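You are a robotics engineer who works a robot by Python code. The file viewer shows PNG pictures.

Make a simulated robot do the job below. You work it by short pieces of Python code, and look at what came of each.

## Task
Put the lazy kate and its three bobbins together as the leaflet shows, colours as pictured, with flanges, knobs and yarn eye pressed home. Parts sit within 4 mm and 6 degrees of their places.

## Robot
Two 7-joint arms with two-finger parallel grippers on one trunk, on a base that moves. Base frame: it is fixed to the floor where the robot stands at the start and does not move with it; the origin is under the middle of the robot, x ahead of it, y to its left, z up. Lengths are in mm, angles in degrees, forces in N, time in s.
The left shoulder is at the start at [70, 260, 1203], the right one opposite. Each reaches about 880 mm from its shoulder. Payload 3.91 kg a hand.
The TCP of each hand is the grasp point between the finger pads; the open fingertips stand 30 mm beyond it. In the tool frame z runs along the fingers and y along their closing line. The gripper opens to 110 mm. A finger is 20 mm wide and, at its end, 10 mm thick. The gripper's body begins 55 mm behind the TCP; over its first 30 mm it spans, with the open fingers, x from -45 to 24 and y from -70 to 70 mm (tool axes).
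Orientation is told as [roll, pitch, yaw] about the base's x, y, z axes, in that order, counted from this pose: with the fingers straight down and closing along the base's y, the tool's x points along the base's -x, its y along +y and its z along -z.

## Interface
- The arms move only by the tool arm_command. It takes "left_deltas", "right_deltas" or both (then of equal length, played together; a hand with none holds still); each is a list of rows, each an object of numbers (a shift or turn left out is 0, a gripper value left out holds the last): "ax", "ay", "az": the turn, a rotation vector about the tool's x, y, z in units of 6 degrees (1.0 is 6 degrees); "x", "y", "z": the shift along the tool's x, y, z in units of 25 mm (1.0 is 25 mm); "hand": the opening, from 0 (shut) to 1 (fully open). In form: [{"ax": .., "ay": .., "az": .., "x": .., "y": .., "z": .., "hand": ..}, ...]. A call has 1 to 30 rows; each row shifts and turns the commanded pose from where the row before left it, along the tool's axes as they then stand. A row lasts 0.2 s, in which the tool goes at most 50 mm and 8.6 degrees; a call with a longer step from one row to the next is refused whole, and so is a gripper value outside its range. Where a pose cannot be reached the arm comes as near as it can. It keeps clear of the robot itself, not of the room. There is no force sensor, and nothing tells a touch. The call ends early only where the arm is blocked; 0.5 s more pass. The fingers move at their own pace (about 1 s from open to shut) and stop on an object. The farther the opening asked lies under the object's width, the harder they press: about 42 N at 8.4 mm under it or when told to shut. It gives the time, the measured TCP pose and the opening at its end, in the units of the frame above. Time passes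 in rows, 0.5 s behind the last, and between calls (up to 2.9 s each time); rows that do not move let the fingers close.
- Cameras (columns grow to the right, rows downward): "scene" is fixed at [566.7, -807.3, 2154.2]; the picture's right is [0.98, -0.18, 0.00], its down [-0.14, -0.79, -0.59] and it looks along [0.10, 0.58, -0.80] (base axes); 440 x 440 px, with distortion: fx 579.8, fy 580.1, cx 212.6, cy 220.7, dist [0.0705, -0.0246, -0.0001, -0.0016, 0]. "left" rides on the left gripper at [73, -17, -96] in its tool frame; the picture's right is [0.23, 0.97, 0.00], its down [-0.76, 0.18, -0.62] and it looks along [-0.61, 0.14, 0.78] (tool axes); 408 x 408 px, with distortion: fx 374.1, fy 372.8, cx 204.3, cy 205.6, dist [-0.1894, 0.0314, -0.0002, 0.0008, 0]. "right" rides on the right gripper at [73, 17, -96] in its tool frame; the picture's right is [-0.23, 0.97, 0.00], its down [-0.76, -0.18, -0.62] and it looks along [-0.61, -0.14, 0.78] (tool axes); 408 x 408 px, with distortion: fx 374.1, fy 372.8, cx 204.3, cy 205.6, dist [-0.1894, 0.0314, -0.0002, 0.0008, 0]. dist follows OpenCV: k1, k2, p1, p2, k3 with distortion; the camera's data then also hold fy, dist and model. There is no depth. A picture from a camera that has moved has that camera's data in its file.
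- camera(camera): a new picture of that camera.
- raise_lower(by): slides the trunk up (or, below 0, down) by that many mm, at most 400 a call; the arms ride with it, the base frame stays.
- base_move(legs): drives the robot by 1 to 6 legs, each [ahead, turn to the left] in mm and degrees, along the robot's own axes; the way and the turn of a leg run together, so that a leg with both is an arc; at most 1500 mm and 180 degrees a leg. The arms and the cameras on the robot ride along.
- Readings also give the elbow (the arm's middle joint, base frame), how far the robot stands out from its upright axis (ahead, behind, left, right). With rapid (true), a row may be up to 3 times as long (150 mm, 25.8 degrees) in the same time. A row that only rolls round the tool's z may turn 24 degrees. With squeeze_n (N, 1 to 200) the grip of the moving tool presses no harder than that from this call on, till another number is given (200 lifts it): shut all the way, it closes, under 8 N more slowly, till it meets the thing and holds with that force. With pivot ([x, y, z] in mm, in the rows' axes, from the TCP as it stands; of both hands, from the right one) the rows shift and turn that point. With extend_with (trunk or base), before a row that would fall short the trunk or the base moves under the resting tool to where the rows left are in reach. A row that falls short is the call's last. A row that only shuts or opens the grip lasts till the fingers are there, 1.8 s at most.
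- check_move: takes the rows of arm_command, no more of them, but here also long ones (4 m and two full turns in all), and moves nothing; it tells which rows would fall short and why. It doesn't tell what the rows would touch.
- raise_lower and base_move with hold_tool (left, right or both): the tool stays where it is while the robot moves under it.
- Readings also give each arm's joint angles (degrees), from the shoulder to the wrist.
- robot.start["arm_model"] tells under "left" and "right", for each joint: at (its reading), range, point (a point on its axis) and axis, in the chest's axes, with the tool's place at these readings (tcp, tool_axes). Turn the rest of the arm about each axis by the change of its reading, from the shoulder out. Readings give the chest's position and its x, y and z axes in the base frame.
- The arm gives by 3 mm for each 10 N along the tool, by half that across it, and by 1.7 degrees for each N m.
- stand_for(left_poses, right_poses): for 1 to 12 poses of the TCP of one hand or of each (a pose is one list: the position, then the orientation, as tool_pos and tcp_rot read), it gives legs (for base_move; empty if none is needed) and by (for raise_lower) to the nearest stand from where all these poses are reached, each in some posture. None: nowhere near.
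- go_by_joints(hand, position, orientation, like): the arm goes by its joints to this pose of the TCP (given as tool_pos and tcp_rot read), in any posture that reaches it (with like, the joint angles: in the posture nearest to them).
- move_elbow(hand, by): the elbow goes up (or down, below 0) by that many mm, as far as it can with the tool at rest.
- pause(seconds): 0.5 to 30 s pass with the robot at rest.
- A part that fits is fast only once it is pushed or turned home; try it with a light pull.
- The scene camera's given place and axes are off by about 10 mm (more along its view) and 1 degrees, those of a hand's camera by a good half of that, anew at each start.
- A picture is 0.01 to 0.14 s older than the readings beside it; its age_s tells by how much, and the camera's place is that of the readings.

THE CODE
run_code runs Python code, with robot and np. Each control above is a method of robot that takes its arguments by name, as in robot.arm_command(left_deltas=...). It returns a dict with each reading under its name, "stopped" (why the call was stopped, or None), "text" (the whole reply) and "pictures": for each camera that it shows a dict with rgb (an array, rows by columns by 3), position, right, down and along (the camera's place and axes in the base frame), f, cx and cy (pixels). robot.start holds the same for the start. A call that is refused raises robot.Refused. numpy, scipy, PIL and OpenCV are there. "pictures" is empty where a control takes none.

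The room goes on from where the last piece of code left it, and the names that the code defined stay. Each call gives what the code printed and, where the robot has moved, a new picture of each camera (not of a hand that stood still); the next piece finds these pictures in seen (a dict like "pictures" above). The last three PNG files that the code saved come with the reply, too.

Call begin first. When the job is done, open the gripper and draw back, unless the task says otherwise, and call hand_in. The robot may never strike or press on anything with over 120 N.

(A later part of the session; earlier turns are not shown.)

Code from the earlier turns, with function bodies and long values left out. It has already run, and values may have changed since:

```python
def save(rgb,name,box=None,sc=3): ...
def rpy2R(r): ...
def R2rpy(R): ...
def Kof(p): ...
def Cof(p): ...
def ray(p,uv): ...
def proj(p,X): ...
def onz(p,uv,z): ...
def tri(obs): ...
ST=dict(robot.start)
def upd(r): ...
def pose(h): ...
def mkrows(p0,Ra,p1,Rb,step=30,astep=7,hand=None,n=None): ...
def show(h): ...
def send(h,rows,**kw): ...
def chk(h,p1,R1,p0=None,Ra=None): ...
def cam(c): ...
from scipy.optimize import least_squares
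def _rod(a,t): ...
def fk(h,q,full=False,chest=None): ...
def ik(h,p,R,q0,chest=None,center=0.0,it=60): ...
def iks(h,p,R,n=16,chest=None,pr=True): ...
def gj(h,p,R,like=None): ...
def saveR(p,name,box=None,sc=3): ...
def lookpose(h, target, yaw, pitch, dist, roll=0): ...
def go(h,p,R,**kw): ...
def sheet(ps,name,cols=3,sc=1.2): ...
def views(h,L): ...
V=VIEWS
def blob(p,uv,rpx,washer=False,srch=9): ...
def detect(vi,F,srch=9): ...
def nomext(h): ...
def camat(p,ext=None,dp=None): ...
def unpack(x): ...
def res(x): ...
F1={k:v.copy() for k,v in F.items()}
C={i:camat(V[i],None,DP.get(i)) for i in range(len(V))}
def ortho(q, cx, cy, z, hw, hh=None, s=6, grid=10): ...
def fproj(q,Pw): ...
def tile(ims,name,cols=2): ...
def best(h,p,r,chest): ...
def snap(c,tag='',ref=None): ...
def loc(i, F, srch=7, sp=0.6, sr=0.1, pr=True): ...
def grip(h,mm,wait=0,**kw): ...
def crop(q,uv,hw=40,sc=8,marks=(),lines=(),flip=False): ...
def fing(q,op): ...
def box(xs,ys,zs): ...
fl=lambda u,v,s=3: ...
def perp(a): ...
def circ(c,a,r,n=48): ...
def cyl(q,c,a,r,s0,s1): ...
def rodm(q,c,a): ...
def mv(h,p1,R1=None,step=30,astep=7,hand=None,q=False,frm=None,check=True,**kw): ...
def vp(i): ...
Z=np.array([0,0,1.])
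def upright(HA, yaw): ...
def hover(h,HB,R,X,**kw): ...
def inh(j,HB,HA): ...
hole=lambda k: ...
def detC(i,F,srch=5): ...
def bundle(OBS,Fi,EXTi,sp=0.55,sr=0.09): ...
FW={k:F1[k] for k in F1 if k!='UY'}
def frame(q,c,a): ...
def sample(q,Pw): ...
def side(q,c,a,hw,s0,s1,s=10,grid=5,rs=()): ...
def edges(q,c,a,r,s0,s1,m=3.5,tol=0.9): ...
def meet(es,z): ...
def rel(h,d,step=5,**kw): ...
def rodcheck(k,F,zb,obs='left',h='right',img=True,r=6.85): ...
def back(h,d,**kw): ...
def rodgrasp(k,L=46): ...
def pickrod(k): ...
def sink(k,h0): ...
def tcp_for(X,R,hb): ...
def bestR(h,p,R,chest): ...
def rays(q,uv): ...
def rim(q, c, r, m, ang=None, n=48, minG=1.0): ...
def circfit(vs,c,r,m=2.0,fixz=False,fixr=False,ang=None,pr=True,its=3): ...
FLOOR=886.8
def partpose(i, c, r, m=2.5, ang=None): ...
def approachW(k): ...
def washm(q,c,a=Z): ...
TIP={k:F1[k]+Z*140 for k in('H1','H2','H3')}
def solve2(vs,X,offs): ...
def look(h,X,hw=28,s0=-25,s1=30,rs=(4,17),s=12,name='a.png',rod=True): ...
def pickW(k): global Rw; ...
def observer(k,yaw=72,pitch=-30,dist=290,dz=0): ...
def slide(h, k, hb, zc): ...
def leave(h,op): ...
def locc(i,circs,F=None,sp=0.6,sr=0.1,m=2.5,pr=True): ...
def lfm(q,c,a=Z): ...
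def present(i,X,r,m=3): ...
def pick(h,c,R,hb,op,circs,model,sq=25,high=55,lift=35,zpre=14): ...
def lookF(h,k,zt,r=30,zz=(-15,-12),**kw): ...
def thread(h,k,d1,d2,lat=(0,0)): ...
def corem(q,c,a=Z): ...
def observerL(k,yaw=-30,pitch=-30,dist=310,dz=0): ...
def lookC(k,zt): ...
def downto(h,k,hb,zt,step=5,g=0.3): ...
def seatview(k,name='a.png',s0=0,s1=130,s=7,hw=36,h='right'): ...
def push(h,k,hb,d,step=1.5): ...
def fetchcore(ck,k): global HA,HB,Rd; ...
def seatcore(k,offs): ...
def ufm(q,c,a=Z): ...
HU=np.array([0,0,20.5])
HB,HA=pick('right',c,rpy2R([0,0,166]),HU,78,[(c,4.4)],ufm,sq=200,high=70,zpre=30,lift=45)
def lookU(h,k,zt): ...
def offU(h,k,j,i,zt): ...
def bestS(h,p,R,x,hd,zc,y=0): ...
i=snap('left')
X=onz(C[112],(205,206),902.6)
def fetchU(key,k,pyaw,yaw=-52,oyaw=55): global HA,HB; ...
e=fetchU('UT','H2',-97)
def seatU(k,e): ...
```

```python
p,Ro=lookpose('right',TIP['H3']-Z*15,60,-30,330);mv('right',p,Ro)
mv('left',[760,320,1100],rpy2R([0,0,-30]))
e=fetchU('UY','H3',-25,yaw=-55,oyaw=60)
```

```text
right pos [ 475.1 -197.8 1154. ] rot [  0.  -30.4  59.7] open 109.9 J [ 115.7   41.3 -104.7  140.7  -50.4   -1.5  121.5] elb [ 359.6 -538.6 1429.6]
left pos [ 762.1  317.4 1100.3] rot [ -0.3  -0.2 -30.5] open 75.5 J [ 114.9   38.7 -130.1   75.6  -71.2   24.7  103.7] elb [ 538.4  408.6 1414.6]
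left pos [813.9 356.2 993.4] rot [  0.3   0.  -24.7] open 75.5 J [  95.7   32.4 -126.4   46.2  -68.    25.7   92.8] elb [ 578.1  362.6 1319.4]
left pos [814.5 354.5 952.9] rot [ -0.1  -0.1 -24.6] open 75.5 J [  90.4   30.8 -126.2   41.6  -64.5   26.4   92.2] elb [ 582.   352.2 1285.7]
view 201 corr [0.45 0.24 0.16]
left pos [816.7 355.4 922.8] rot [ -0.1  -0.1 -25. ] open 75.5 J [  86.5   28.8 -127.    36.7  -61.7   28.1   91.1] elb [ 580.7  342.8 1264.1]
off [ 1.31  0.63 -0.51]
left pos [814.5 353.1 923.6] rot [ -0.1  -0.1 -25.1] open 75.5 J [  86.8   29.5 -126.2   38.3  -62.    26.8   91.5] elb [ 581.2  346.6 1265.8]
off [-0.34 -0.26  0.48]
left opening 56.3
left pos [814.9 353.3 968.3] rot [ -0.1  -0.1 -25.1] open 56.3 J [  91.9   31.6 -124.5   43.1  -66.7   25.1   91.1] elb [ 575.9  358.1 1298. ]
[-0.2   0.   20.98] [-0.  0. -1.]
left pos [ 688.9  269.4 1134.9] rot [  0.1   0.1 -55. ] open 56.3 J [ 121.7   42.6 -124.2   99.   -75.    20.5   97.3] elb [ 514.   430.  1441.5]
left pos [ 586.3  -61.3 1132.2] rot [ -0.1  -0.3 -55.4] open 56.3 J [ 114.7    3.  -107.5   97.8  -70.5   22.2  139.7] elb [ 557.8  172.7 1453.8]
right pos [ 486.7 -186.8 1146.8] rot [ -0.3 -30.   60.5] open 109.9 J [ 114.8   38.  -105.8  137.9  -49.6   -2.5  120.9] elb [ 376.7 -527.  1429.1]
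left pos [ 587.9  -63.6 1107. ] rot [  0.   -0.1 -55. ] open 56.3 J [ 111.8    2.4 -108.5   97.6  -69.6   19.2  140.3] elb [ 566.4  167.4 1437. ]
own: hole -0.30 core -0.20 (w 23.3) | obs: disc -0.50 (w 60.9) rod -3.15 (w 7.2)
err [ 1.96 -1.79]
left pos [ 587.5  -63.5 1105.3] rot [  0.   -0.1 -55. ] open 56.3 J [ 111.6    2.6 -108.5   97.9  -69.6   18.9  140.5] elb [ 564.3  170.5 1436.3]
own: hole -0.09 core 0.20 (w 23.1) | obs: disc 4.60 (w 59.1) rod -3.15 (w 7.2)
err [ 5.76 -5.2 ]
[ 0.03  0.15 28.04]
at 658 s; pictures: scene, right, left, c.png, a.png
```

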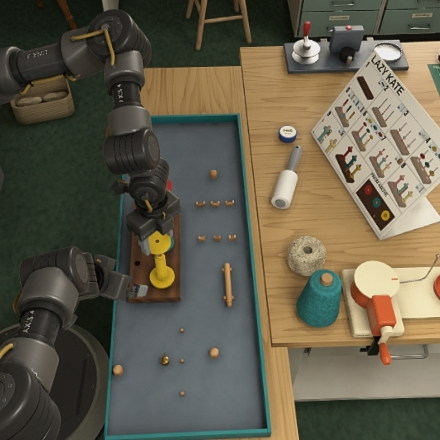

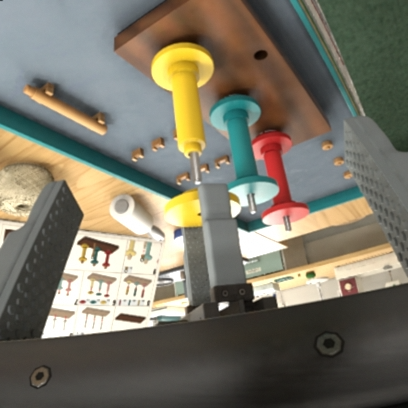

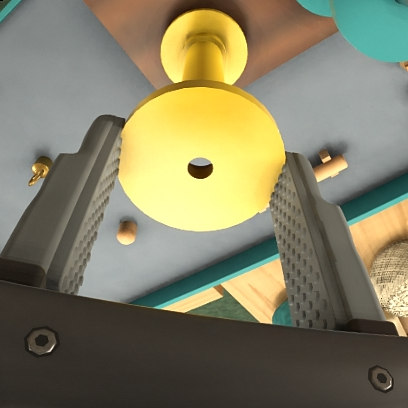

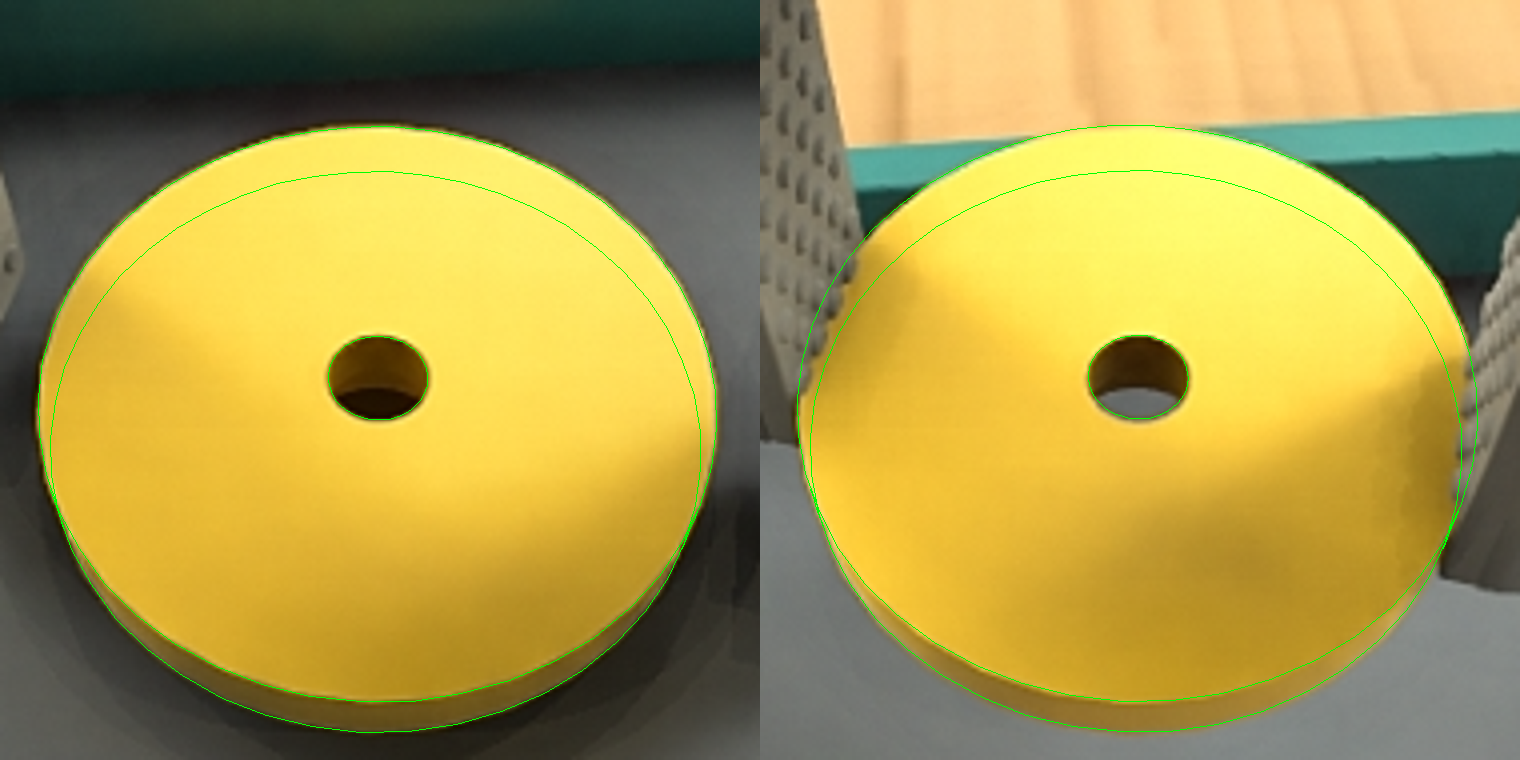

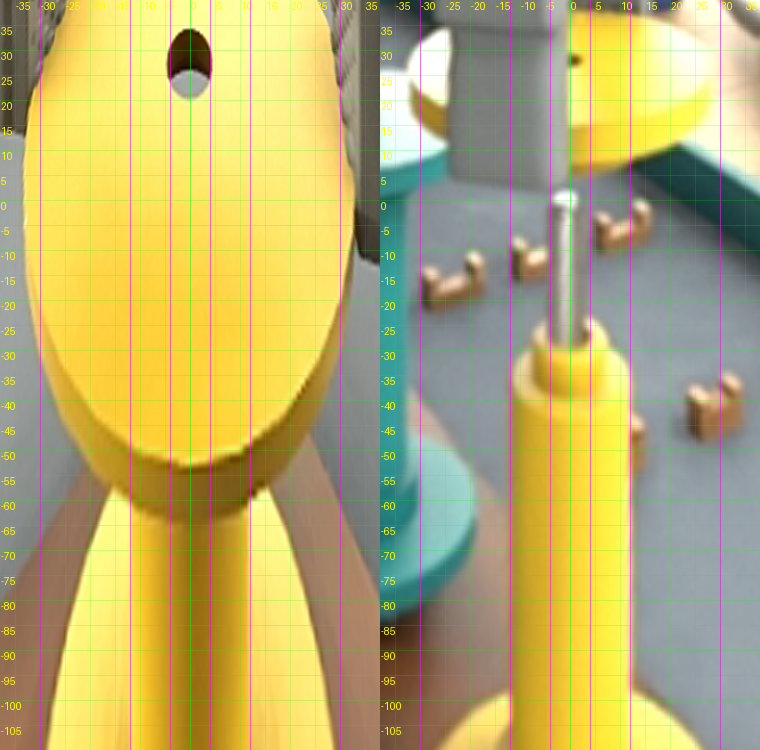

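```python
j,i=len(V)-2,len(V)-1
side(C[i],TIP['H3'],Z,38,-45,42,16,rs=(4,30)).save('a.png')
```

```text
at 658 s; pictures: a.png
```

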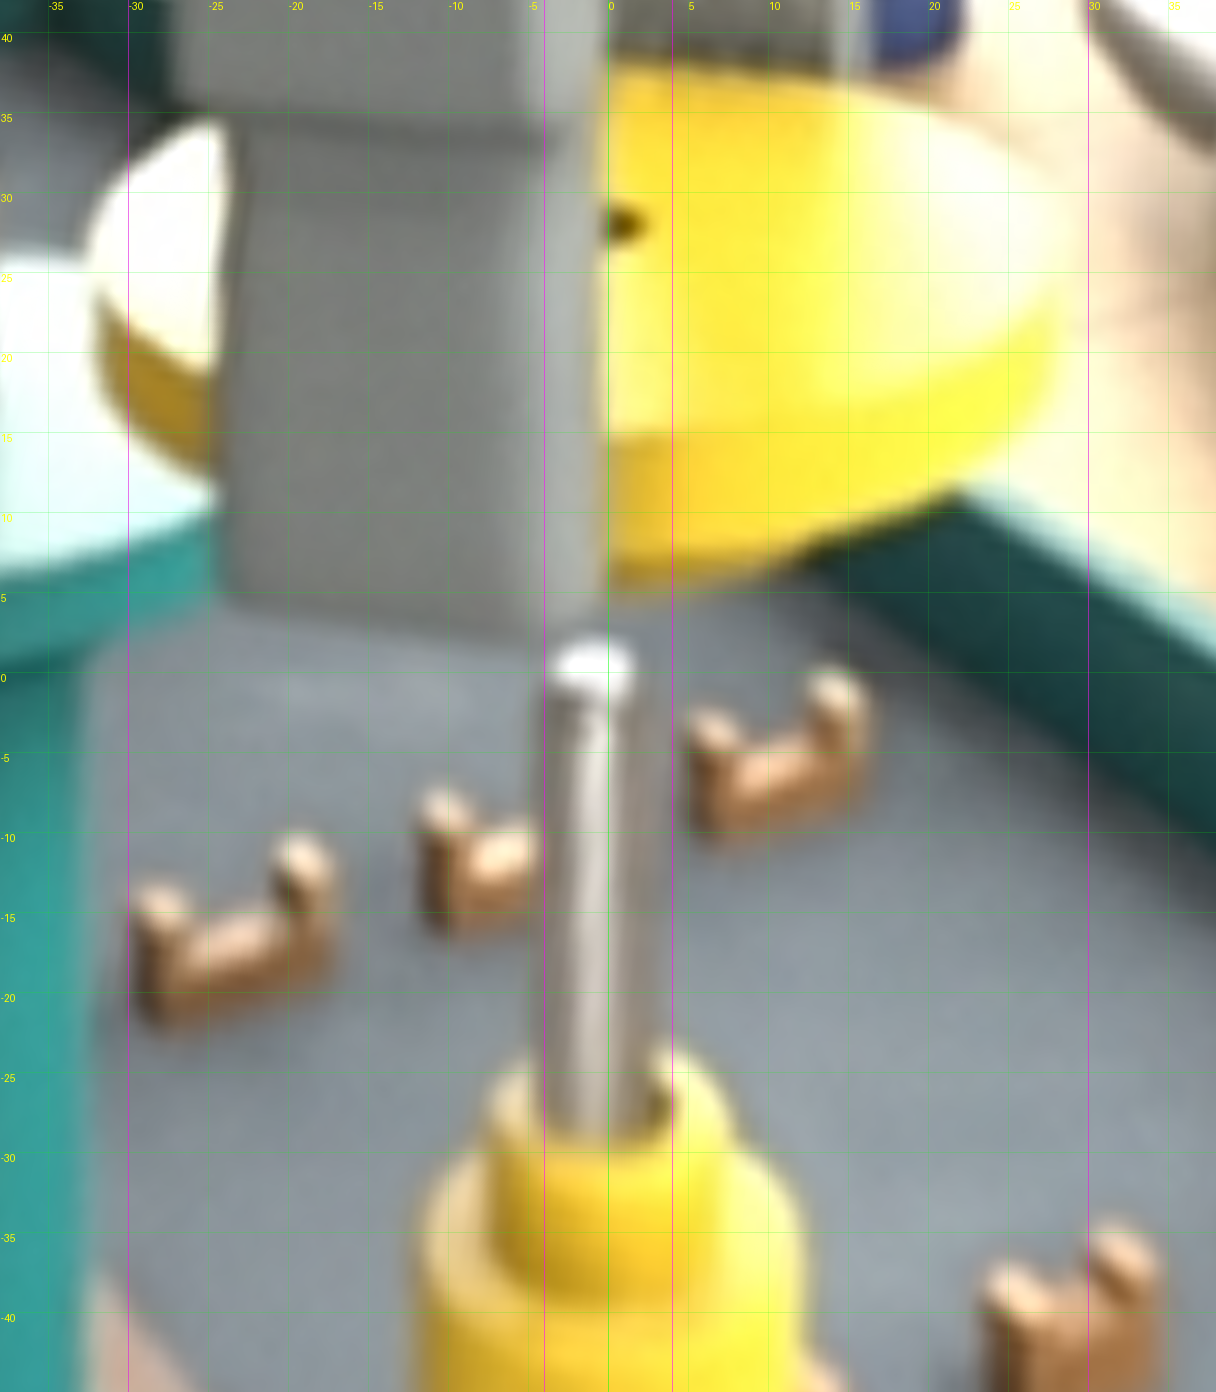

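```python
e=solve2((j,i),TIP['H3'],(-0.2,-1.2));print(e)
seatU('H3',e)
```

```text
[-0.74  1.  ]
left pos [ 588.2  -63.1 1099.8] rot [  0.   -0.2 -54.9] open 56.3 J [ 111.     2.5 -108.8   97.8  -69.4   18.3  140.4] elb [ 567.5  167.6 1431.8]
pushed 12.5377943894797 at [ -1.58   0.7  150.34] fk z 149.82
pushed 17.337826340761353 at [ -0.45   0.62 133.34] fk z 133.21
pushed 12.337794389479654 at [ -0.16  -0.33 119.64] fk z 121.23
pushed 12 at [ -0.14   0.19 119.94] fk z 119.75
pushed -12 at [ -0.22   0.14 120.04] fk z 121.39
pushed -5 at [ -0.92   0.34 124.44] fk z 125.47
pushed 10 at [ -0.54  -0.63 120.94] fk z 119.67
pushed -5 at [ -0.26  -0.7  121.04] fk z 119.81
left opening 76.4
left pos [ 587.6  -63.8 1137.6] rot [  0.    0.  -54.9] open 76.4 J [ 114.9    2.8 -106.8   97.3  -71.4   22.7  139.8] elb [ 559.7  171.5 1453.2]
at 672 s; pictures: scene, left, b.png
```

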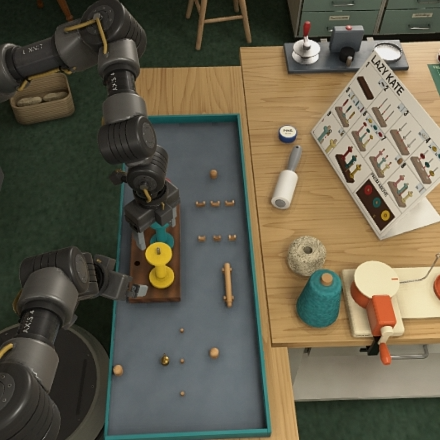

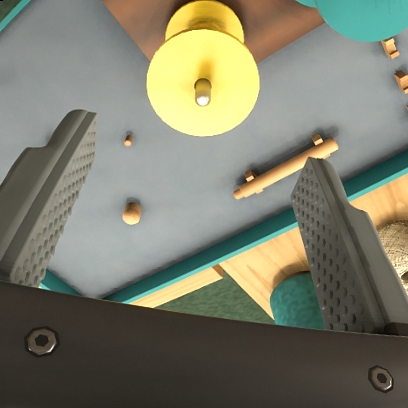

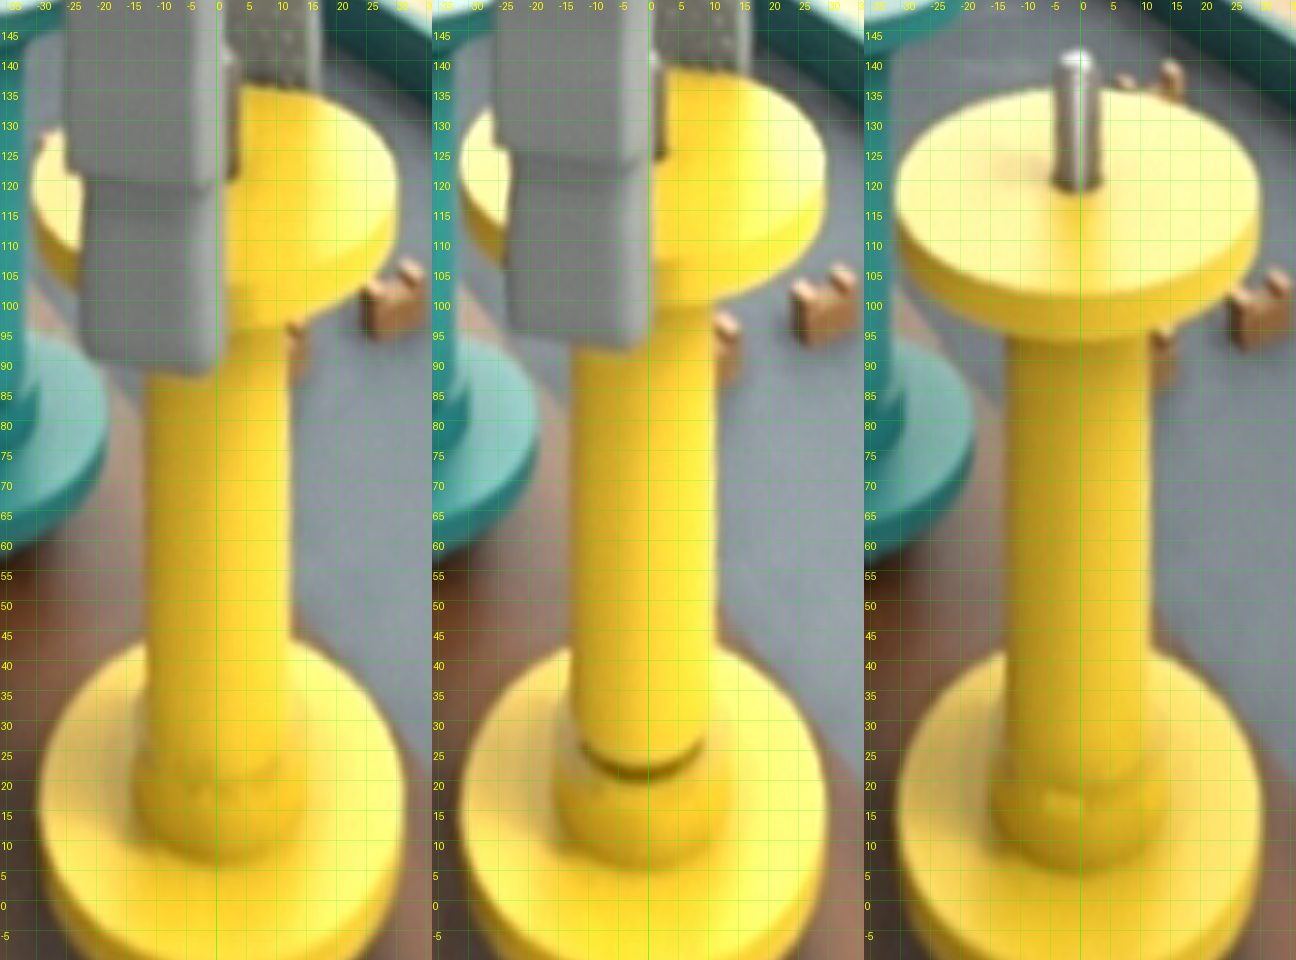

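```python
mv('left',[700,300,1120],rpy2R([0,-10,-55]))
mv('left',[715,330,1000],rpy2R([0,-15,-55]))
i=snap('left')
K1=tri([(C[0],(123,272)),(C[77],(178.5,189)),(C[192],(151.5,224))])[0];print(K1)
def vfit(vs,X,r,s0,s1):
    X=np.r_[X[:2],FLOOR]
    for it in range(2):
        es=[edges(C[v],X,Z,r,s0,s1,m=3) for v in vs];X=meet(es,FLOOR)
    print(X,[(round(float(e['off']),2),round(e['wid'],1)) for e in es]);return X
K1=vfit([0,1,77,192,i,8],K1,10,5,13)
K2=tri([(C[27],(241.5,20)),(C[145],(142.5,148)),(C[24],((1073-978)/1.2,176/1.2))])[0];K2=vfit([27,145,24,25,26,133],K2,10,5,13)
K3=vfit([22,23,24,145,180],[463.8,-268],10,8,14)
tile([side(C[v],X,Z,20,-10,35,12,rs=[10]) for v,X in((i,K1),(77,K1),(133,K2))],'a.png',3)
```

```text
left pos [ 698.   301.5 1121. ] rot [ -0.1 -10.2 -55. ] open 76.4 J [ 119.4   53.3 -121.7  100.5  -69.    15.5   91.5] elb [ 489.   485.  1410.4]
left pos [715.5 330.7 997.6] rot [  0.1 -14.7 -55. ] open 76.4 J [ 105.7   56.9 -126.2   94.7  -51.8    8.4   83.5] elb [ 490.8  503.3 1343.2]
[772.73 269.09 896.33]
[772.82 269.08 886.8 ] [(0.28, 20.2), (-0.35, 19.7), (0.2, 19.1), (-0.2, 19.4), (0.3, 19.8), (-0.32, 19.4)]
[ 681.51 -264.4   886.8 ] [(0.08, 20.7), (0.03, 20.0), (0.3, 19.1), (0.38, 19.9), (0.25, 20.4), (0.5, 20.1)]
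[ 462.35 -267.28  886.8 ] [(-0.05, 20.1), (0.13, 20.4), (0.0, 20.2), (-0.07, 20.4), (-0.15, 20.3)]
at 677 s; pictures: scene, left, a.png
```

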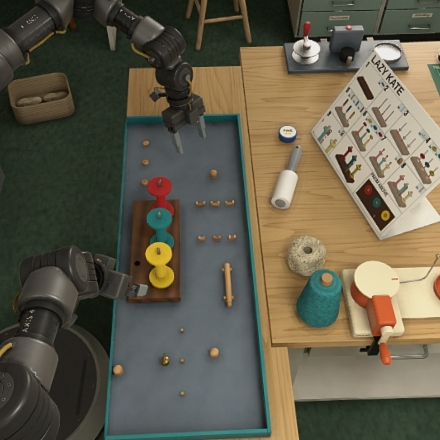

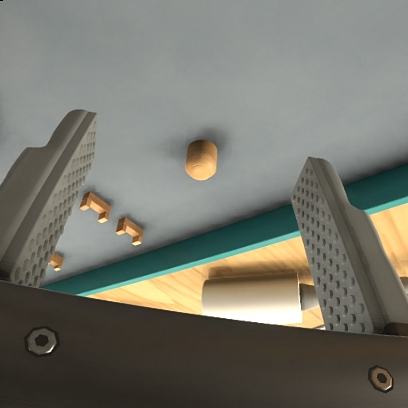

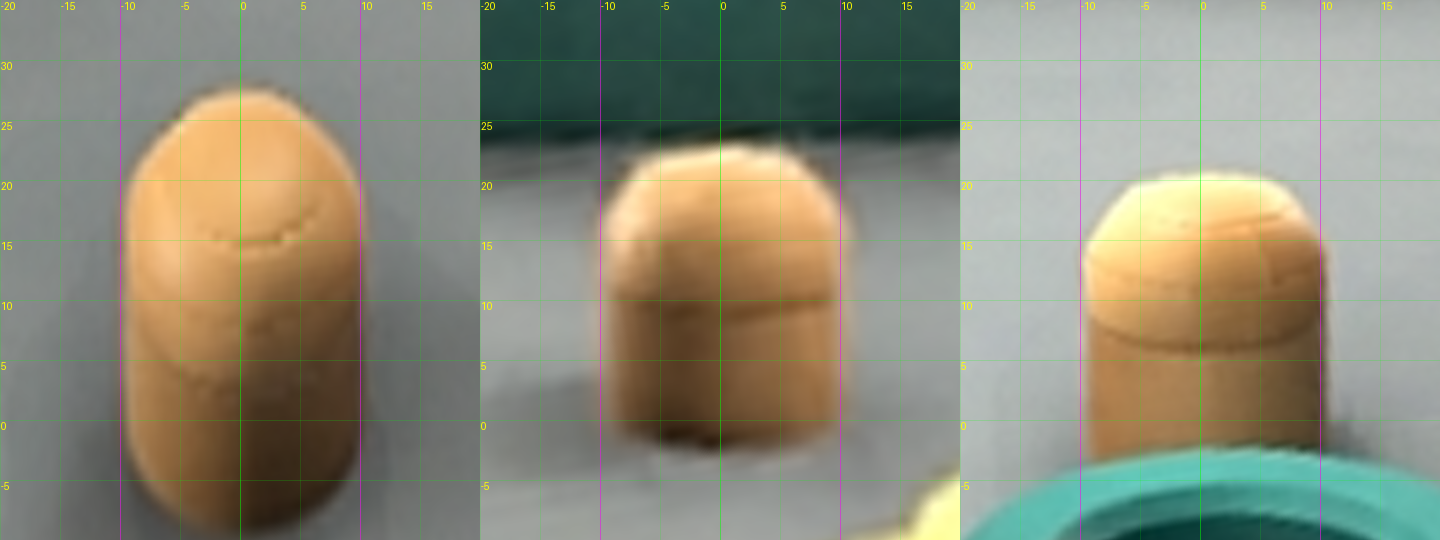

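```python
def locc(i,circs,F=None,sp=0.6,sr=0.1,m=2.5,pr=True):
    p=V[i];Xs=[];Us=[]
    for cc in circs:
        X,r=cc[:2];c=circfit([i],X,r,m=m,fixz=True,fixr=True,pr=False,its=4,ang=cc[2] if len(cc)>2 else None)[:3];Xs.append(X);Us.append(fproj(C[i],c))
    X=np.array(Xs);Uu=np.array(Us)
    f=lambda d:np.r_[((fproj(camat(p,None,d),X)-Uu)/0.3).ravel(),d/[sp,sp,sp,sr,sr,sr]]
    s=least_squares(f,np.zeros(6),loss='soft_l1');C[i]=camat(p,None,s.x)
    if pr:print('view',i,'corr',s.x[:3])
def present(i,X,r,ang=None,m=3):
    try: c=circfit([i],X,r,m=m,fixz=True,fixr=True,pr=False,its=4,ang=ang)[:3]
    except ValueError: raise RuntimeError('part not found')
    n=len(rim(C[i],c,r,0.8,ang))
    if n<20 or np.linalg.norm(c-X)>4: raise RuntimeError('part not where expected %s %d'%(c-X,n))
def knobm(q,c,a=Z): return cyl(q,c,a,10,0,16)+[circ(c+a*21.3,a,6)]
HK=np.array([0,0,33.5])
def alignK(h,k,zt):
    o='left' if h=='right' else 'right'
    j=snap(h);i=snap(o);D=F1[k]+Z*120.6
    d=circfit([j],D,30,m=3,fixz=True,fixr=True,pr=False,its=4)[:3];b,a=inh(j,HB,HA)
    kb=circfit([j],b,10,m=2,fixz=True,fixr=True,pr=False,its=4,ang=(115,245))[:3]
    print('disc',d-D,'knob',kb-TIP[k],'model',b-TIP[k]);e=(kb-d)[:2];print('err',e)
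    tile([crop(C[j],fproj(C[j],D+Z*10),90,4,lines=[circ(d,Z,30),circ(kb,Z,10)],flip=True),side(C[i],TIP[k],Z,30,-30,40,10,rs=(4,10))],'a.png');return e
def fetchK(h,K,k,pyaw,yaw,via):
    global HB,HA
    HB,HA=pick(h,K,rpy2R([0,0,pyaw]),HK,42,[(K,10,(100,260))],knobm,sq=200,high=70,zpre=30,lift=45)
    assert 16<ST[h+'_opening']<22
    R=upright(HA,yaw);mv(h,via,R)
    hover(h,HB,R,TIP[k]+Z*35);hover(h,HB,R,TIP[k]+Z*12,step=8)
p,Ro=lookpose('right',TIP['H1']-Z*5,62,-30,330);mv('right',p,Ro)
fetchK('left',K1,'H1',-60,-70,[720,230,1130])
e=alignK('left','H1',12)
```

```text
right pos [ 505.2   -5.9 1164.5] rot [  0.  -29.9  61.7] open 109.9 J [ 115.9    7.2 -100.   123.6  -49.5   -4.3  137.9] elb [ 462.  -345.1 1467.1]
left pos [771.6 268.6 988.8] rot [ -0.1  -0.1 -60. ] open 42.1 J [ 100.2   33.2 -126.2   70.8  -63.4   17.8   79.2] elb [ 571.8  370.9 1340.9]
left pos [775.  270.7 952.6] rot [  0.   -0.1 -60. ] open 42.1 J [  95.7   32.4 -126.1   67.6  -60.5   16.5   78.1] elb [ 576.9  364.  1315.8]
view 213 corr [0.35 0.23 0.01]
left pos [771.8 267.4 919.6] rot [  0.   -0.1 -60. ] open 42.1 J [  90.1   32.1 -122.5   64.5  -60.1   13.5   76.1] elb [ 579.   361.5 1288.3]
off [-0.65 -0.45 -1.13]
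left pos [773.3 268.3 920.5] rot [  0.   -0.1 -60. ] open 42.1 J [  90.2   32.1 -122.5   64.5  -60.1   13.6   76. ] elb [ 576.4  361.7 1290.6]
off [-0.08  0.32 -0.62]
left opening 18.8
left pos [773.2 268.1 967. ] rot [  0.   -0.1 -60. ] open 18.8 J [  95.    33.7 -121.    68.2  -64.8   14.1   76.6] elb [ 573.7  371.2 1318.5]
[-0.32  0.   32.88] [-0.  0. -1.]
left pos [ 720.4  231.1 1129.1] rot [ -0.1   0.  -70.2] open 18.8 J [ 118.1   35.3 -123.8   90.7  -73.1   22.4   81.9] elb [ 539.5  390.1 1437.8]
left pos [ 613.2  134.4 1124.4] rot [ -0.1  -0.1 -70.2] open 18.8 J [ 117.4   30.9 -113.6  116.   -71.7   17.1  113. ] elb [ 548.3  356.6 1448.9]
left pos [ 611.8  133.2 1101.4] rot [  0.   -0.1 -69.6] open 18.8 J [ 115.3   30.6 -115.4  116.   -69.9   14.3  113.5] elb [ 555.2  358.6 1434.9]
disc [-1.51 -0.43 -0.  ] knob [-0.96 -2.06 12.24] model [-1.05 -1.84 12.24]
err [ 0.55 -1.64]
at 691 s; pictures: scene, right, left, c.png, a.png
```

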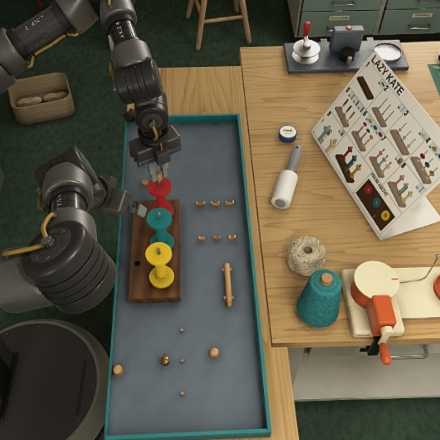

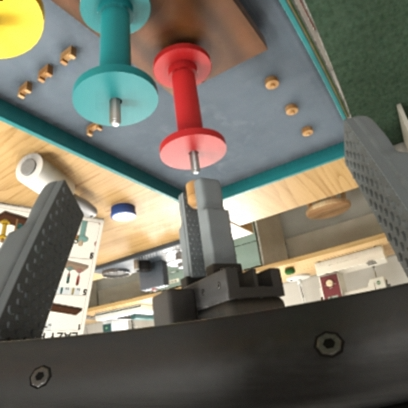

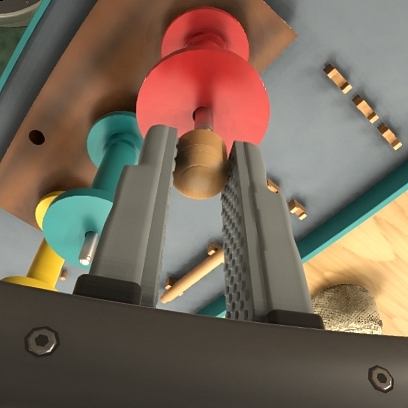

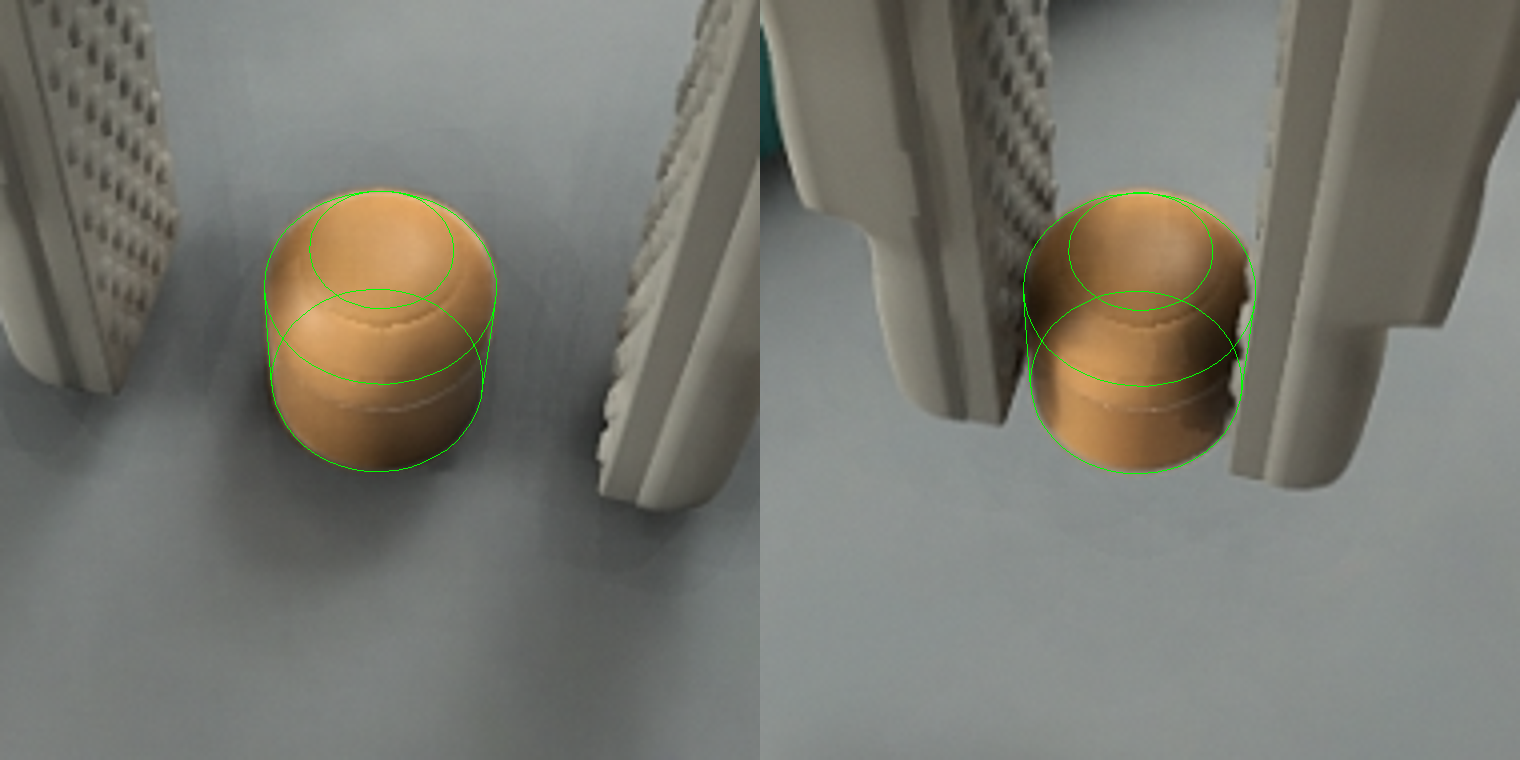

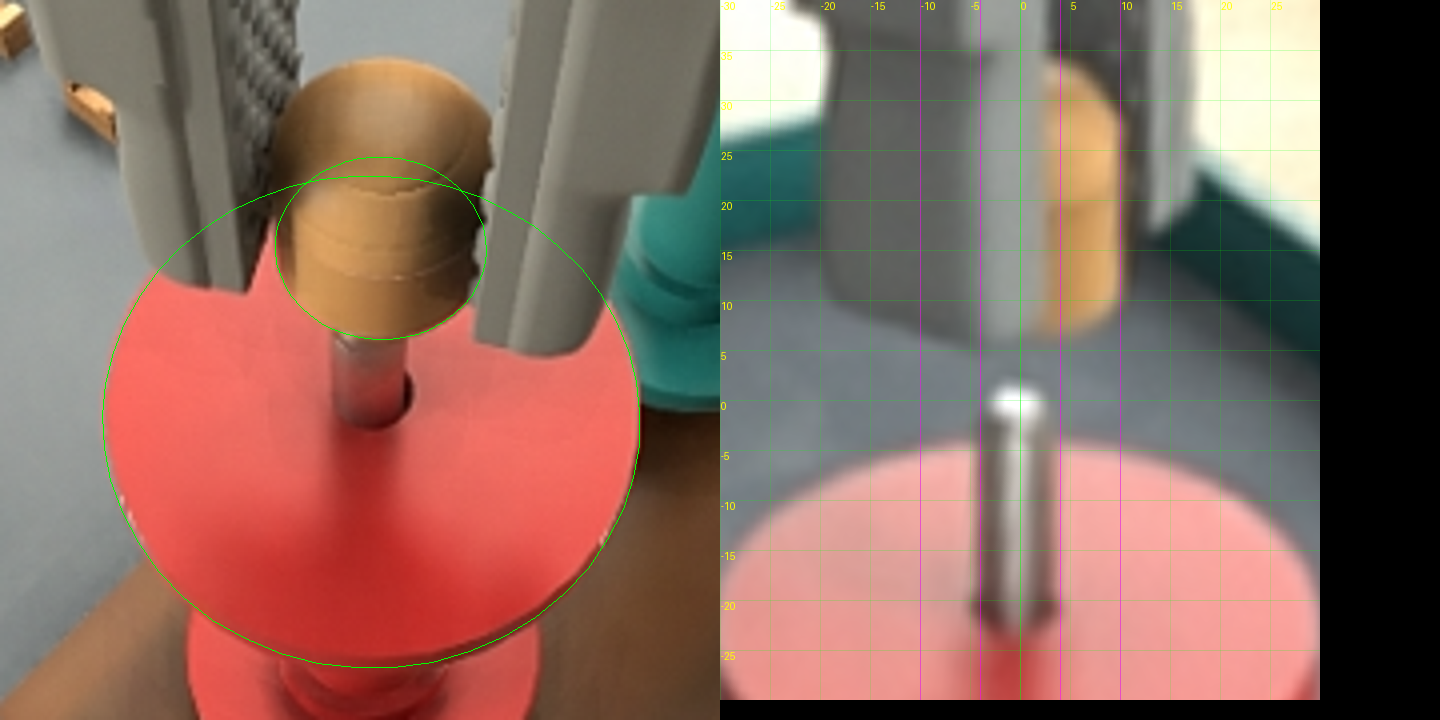

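```python
def offK(h,k,j,i,zt):
    X=TIP[k];b,a=inh(j,HB,HA);kb=circfit([j],b,10,m=2,fixz=True,fixr=True,pr=False,its=4,ang=(115,245))[:3]
    n=frame(C[j],X,Z)[1];er=edges(C[j],X,Z,3.9,-19,-12,m=2.5,tol=.6);eo=edges(C[i],X,Z,3.9,-18,-8,m=2.5,tol=.6)
    print('own knob %.2f rod %.2f (w %.1f); obs rod %.2f (w %.1f), knob by pose %.2f'%(n@(kb-X),er['off'],er['wid'],eo['off'],eo['wid'],frame(C[i],X,Z)[1]@(kb-X)));return n@(kb-X)-er['off']
j,i=len(V)-2,len(V)-1
o=offK('left','H1',j,i,12);e=solve2((j,i),TIP['H1'],(o,0.6));print(e)
```

```text
own knob 1.92 rod 0.95 (w 8.0); obs rod -0.43 (w 7.9), knob by pose 0.50
[-0.29 -1.35]
at 691 s; pictures: none, as the robot has not moved
```

```python
rel('left',[-.85*e[0],-.85*e[1],-6],step=3)
j=snap('left');i=snap('right');o=offK('left','H1',j,i,6);im=side(C[i],TIP['H1'],Z,30,-30,40,10,rs=(4,10))
for d in(8,4,4,4,4):push('left','H1',HB,d)
i=snap('right');tile([im,side(C[i],TIP['H1'],Z,30,-30,40,10,rs=(4,10))],'a.png')
```

```text
left pos [ 611.8  134.4 1095.3] rot [ -0.1  -0.1 -69.6] open 18.8 J [ 114.5   30.8 -115.7  115.9  -69.6   13.5  113.3] elb [ 555.4  356.  1434.3]
own knob 1.33 rod 2.00 (w 8.4); obs rod -0.45 (w 7.8), knob by pose -0.23
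pushed 8 at [ -0.88   1.38 138.14] fk z 136.64
pushed 4 at [  0.4    0.64 134.04] fk z 132.22
pushed 4 at [ -0.33  -0.1  129.94] fk z 127.71
pushed 4 at [ -1.93  -1.   128.54] fk z 128.65
pushed 4 at [ -2.13  -0.9  128.54] fk z 127.87
at 697 s; pictures: scene, left, a.png
```

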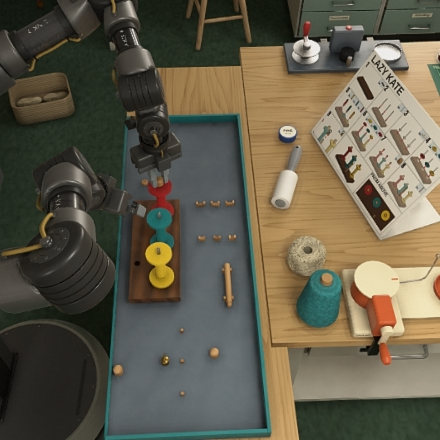

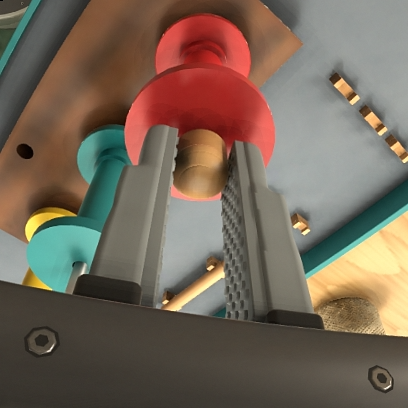

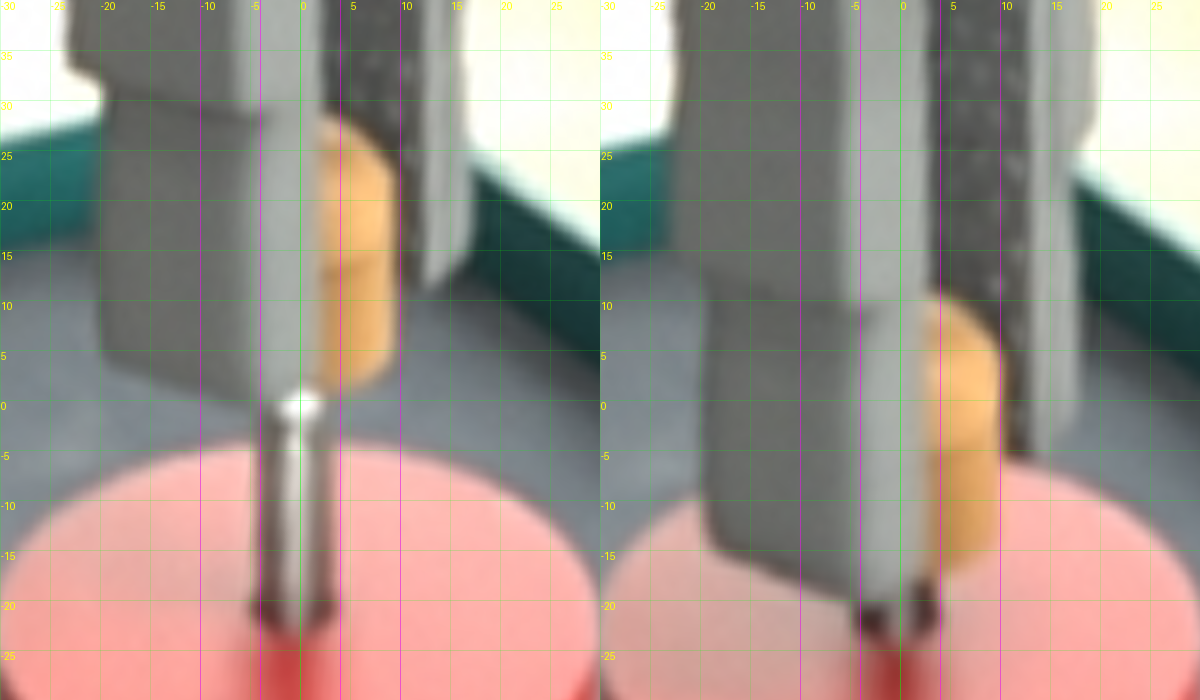

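```python
def pulltest(h,k,over,d=3.5,name='b.png'):
    o='left' if h=='right' else 'right'
    push(h,k,HB,-over,step=3);i=snap(o);q0=C[i];ims=[side(q0,F1[k],Z,36,-15,160,6)]
    push(h,k,HB,-d,step=1);i=snap(o);q=dict(q0);q['rgb']=V[i]['rgb'];ims+=[side(q,F1[k],Z,36,-15,160,6)]
    df=np.abs(np.asarray(q['rgb']).astype(float)-np.asarray(q0['rgb']));q=dict(q0);q['rgb']=(df*3).clip(0,255);ims+=[side(q,F1[k],Z,36,-15,160,6)]
    tile(ims,name,3)
push('left','H1',HB,6);pulltest('left','H1',12)
```

```text
pushed 6 at [ -0.78  -0.96 127.84] fk z 127.28
pushed -12 at [  1.04   1.13 128.14] fk z 127.77
pushed -3.5 at [  0.52   0.38 131.94] fk z 131.26
at 701 s; pictures: scene, b.png
```

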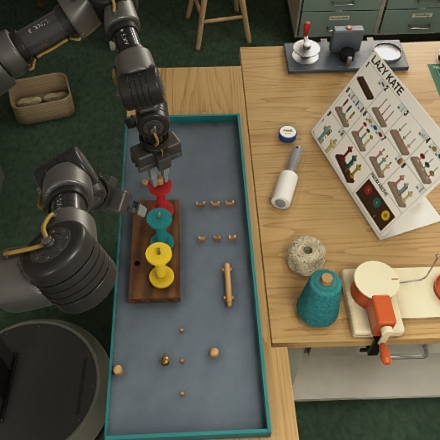

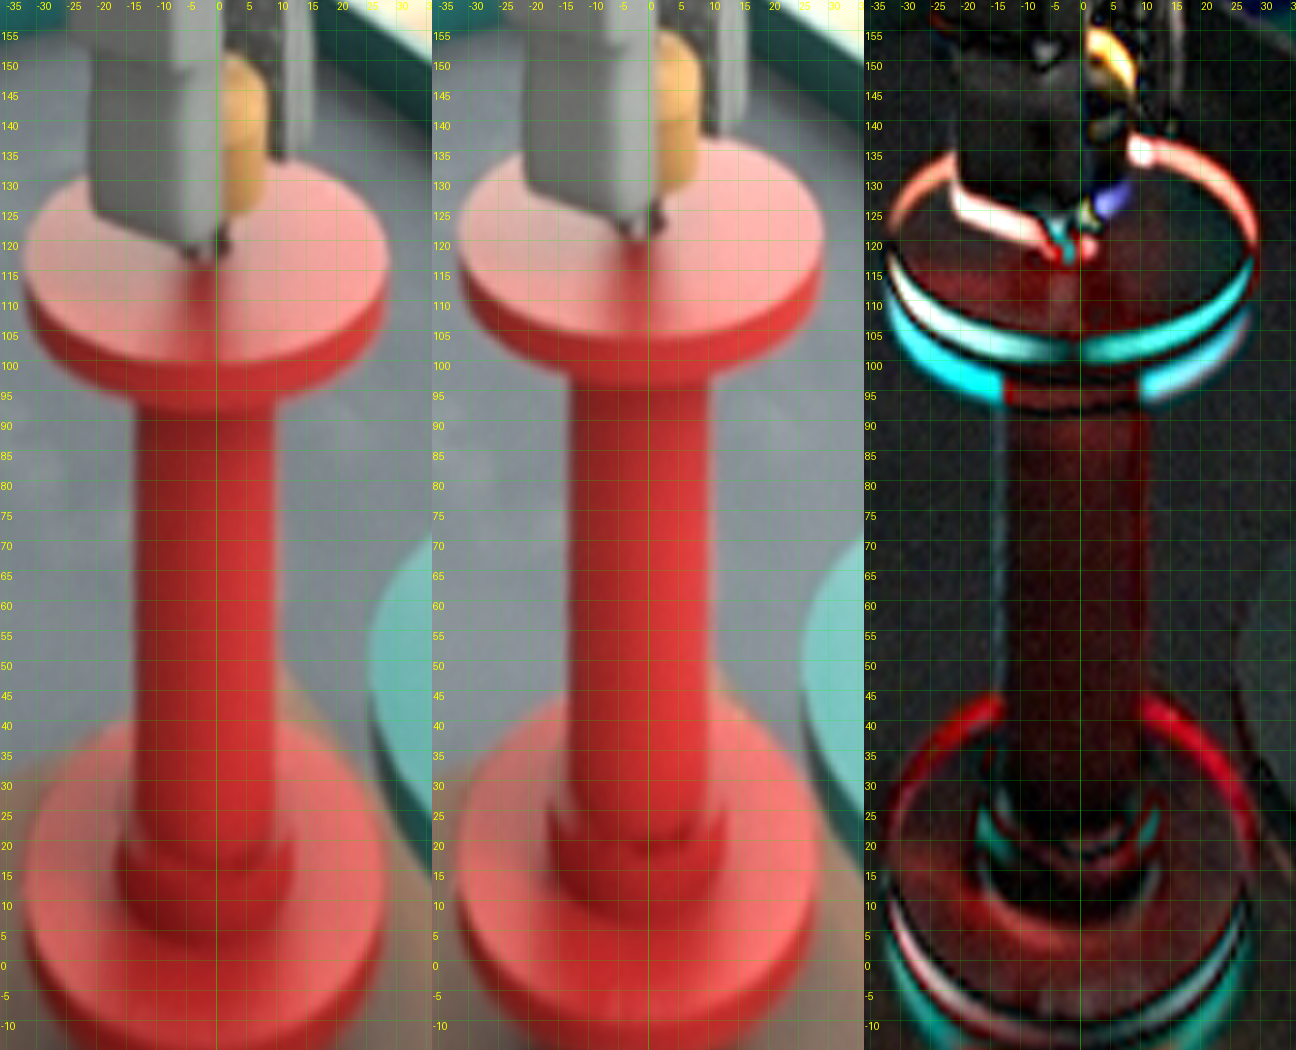

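```python
push('left','H1',HB,9);push('left','H1',HB,-5,step=3)
grip('left',42);rel('left',[0,0,80],step=25)
mv('right',[480,-400,1180],rpy2R([0,-10,60]))
mv('left',[620,150,1190],rpy2R([0,-20,-60]))
upd(robot.raise_lower(by=25));upd(robot.base_move(legs=[[0,10],[-30,0],[0,15]]));print(ST['robot x, y, heading'],ST['chest position']);show('left');show('right')
tile([ortho(C[v],462,-267,z,45,25,s=8,grid=5) for z in(912,) for v in(24,145,22,180)],'a.png')
```

```text
pushed 9 at [ -0.29  -0.6  127.24] fk z 128.18
pushed -5 at [ -0.84  -0.32 127.54] fk z 126.86
left opening 41.6
left pos [ 611.7  134.6 1157.1] rot [ -0.1  -0.4 -69.6] open 41.6 J [ 123.8   30.3 -117.   115.8  -69.3   22.1  113.2] elb [ 530.   357.2 1482.7]
right pos [ 480.5 -399.5 1179.9] rot [  0.3 -10.3  59.9] open 109.9 J [ 130.    54.3 -116.9  123.   -72.5   23.2   88.7] elb [ 267.2 -589.9 1450.1]
left pos [ 620.2  148.8 1190.1] rot [  0.4 -19.7 -60.3] open 41.6 J [ 125.8   46.  -111.6  123.9  -62.3   13.2  120.7] elb [ 496.4  451.7 1459.4]
[73.0, -1.9, 15.0] [73.0, -0.6, 1325.8]
left pos [ 478.4  354.  1215.5] rot [  0.3 -19.6 -35.2] open 41.6 J [ 126.8   45.7 -112.6  123.7  -61.8   14.   120.7] elb [ 235.1  575.7 1487.9]
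right pos [ 585.3 -202.6 1205.3] rot [  0.3 -10.4  85.5] open 109.9 J [ 130.6   54.2 -117.1  122.8  -72.6   23.8   88.1] elb [ 471.5 -465.7 1473.2]
at 714 s; pictures: scene, right, left, a.png
```

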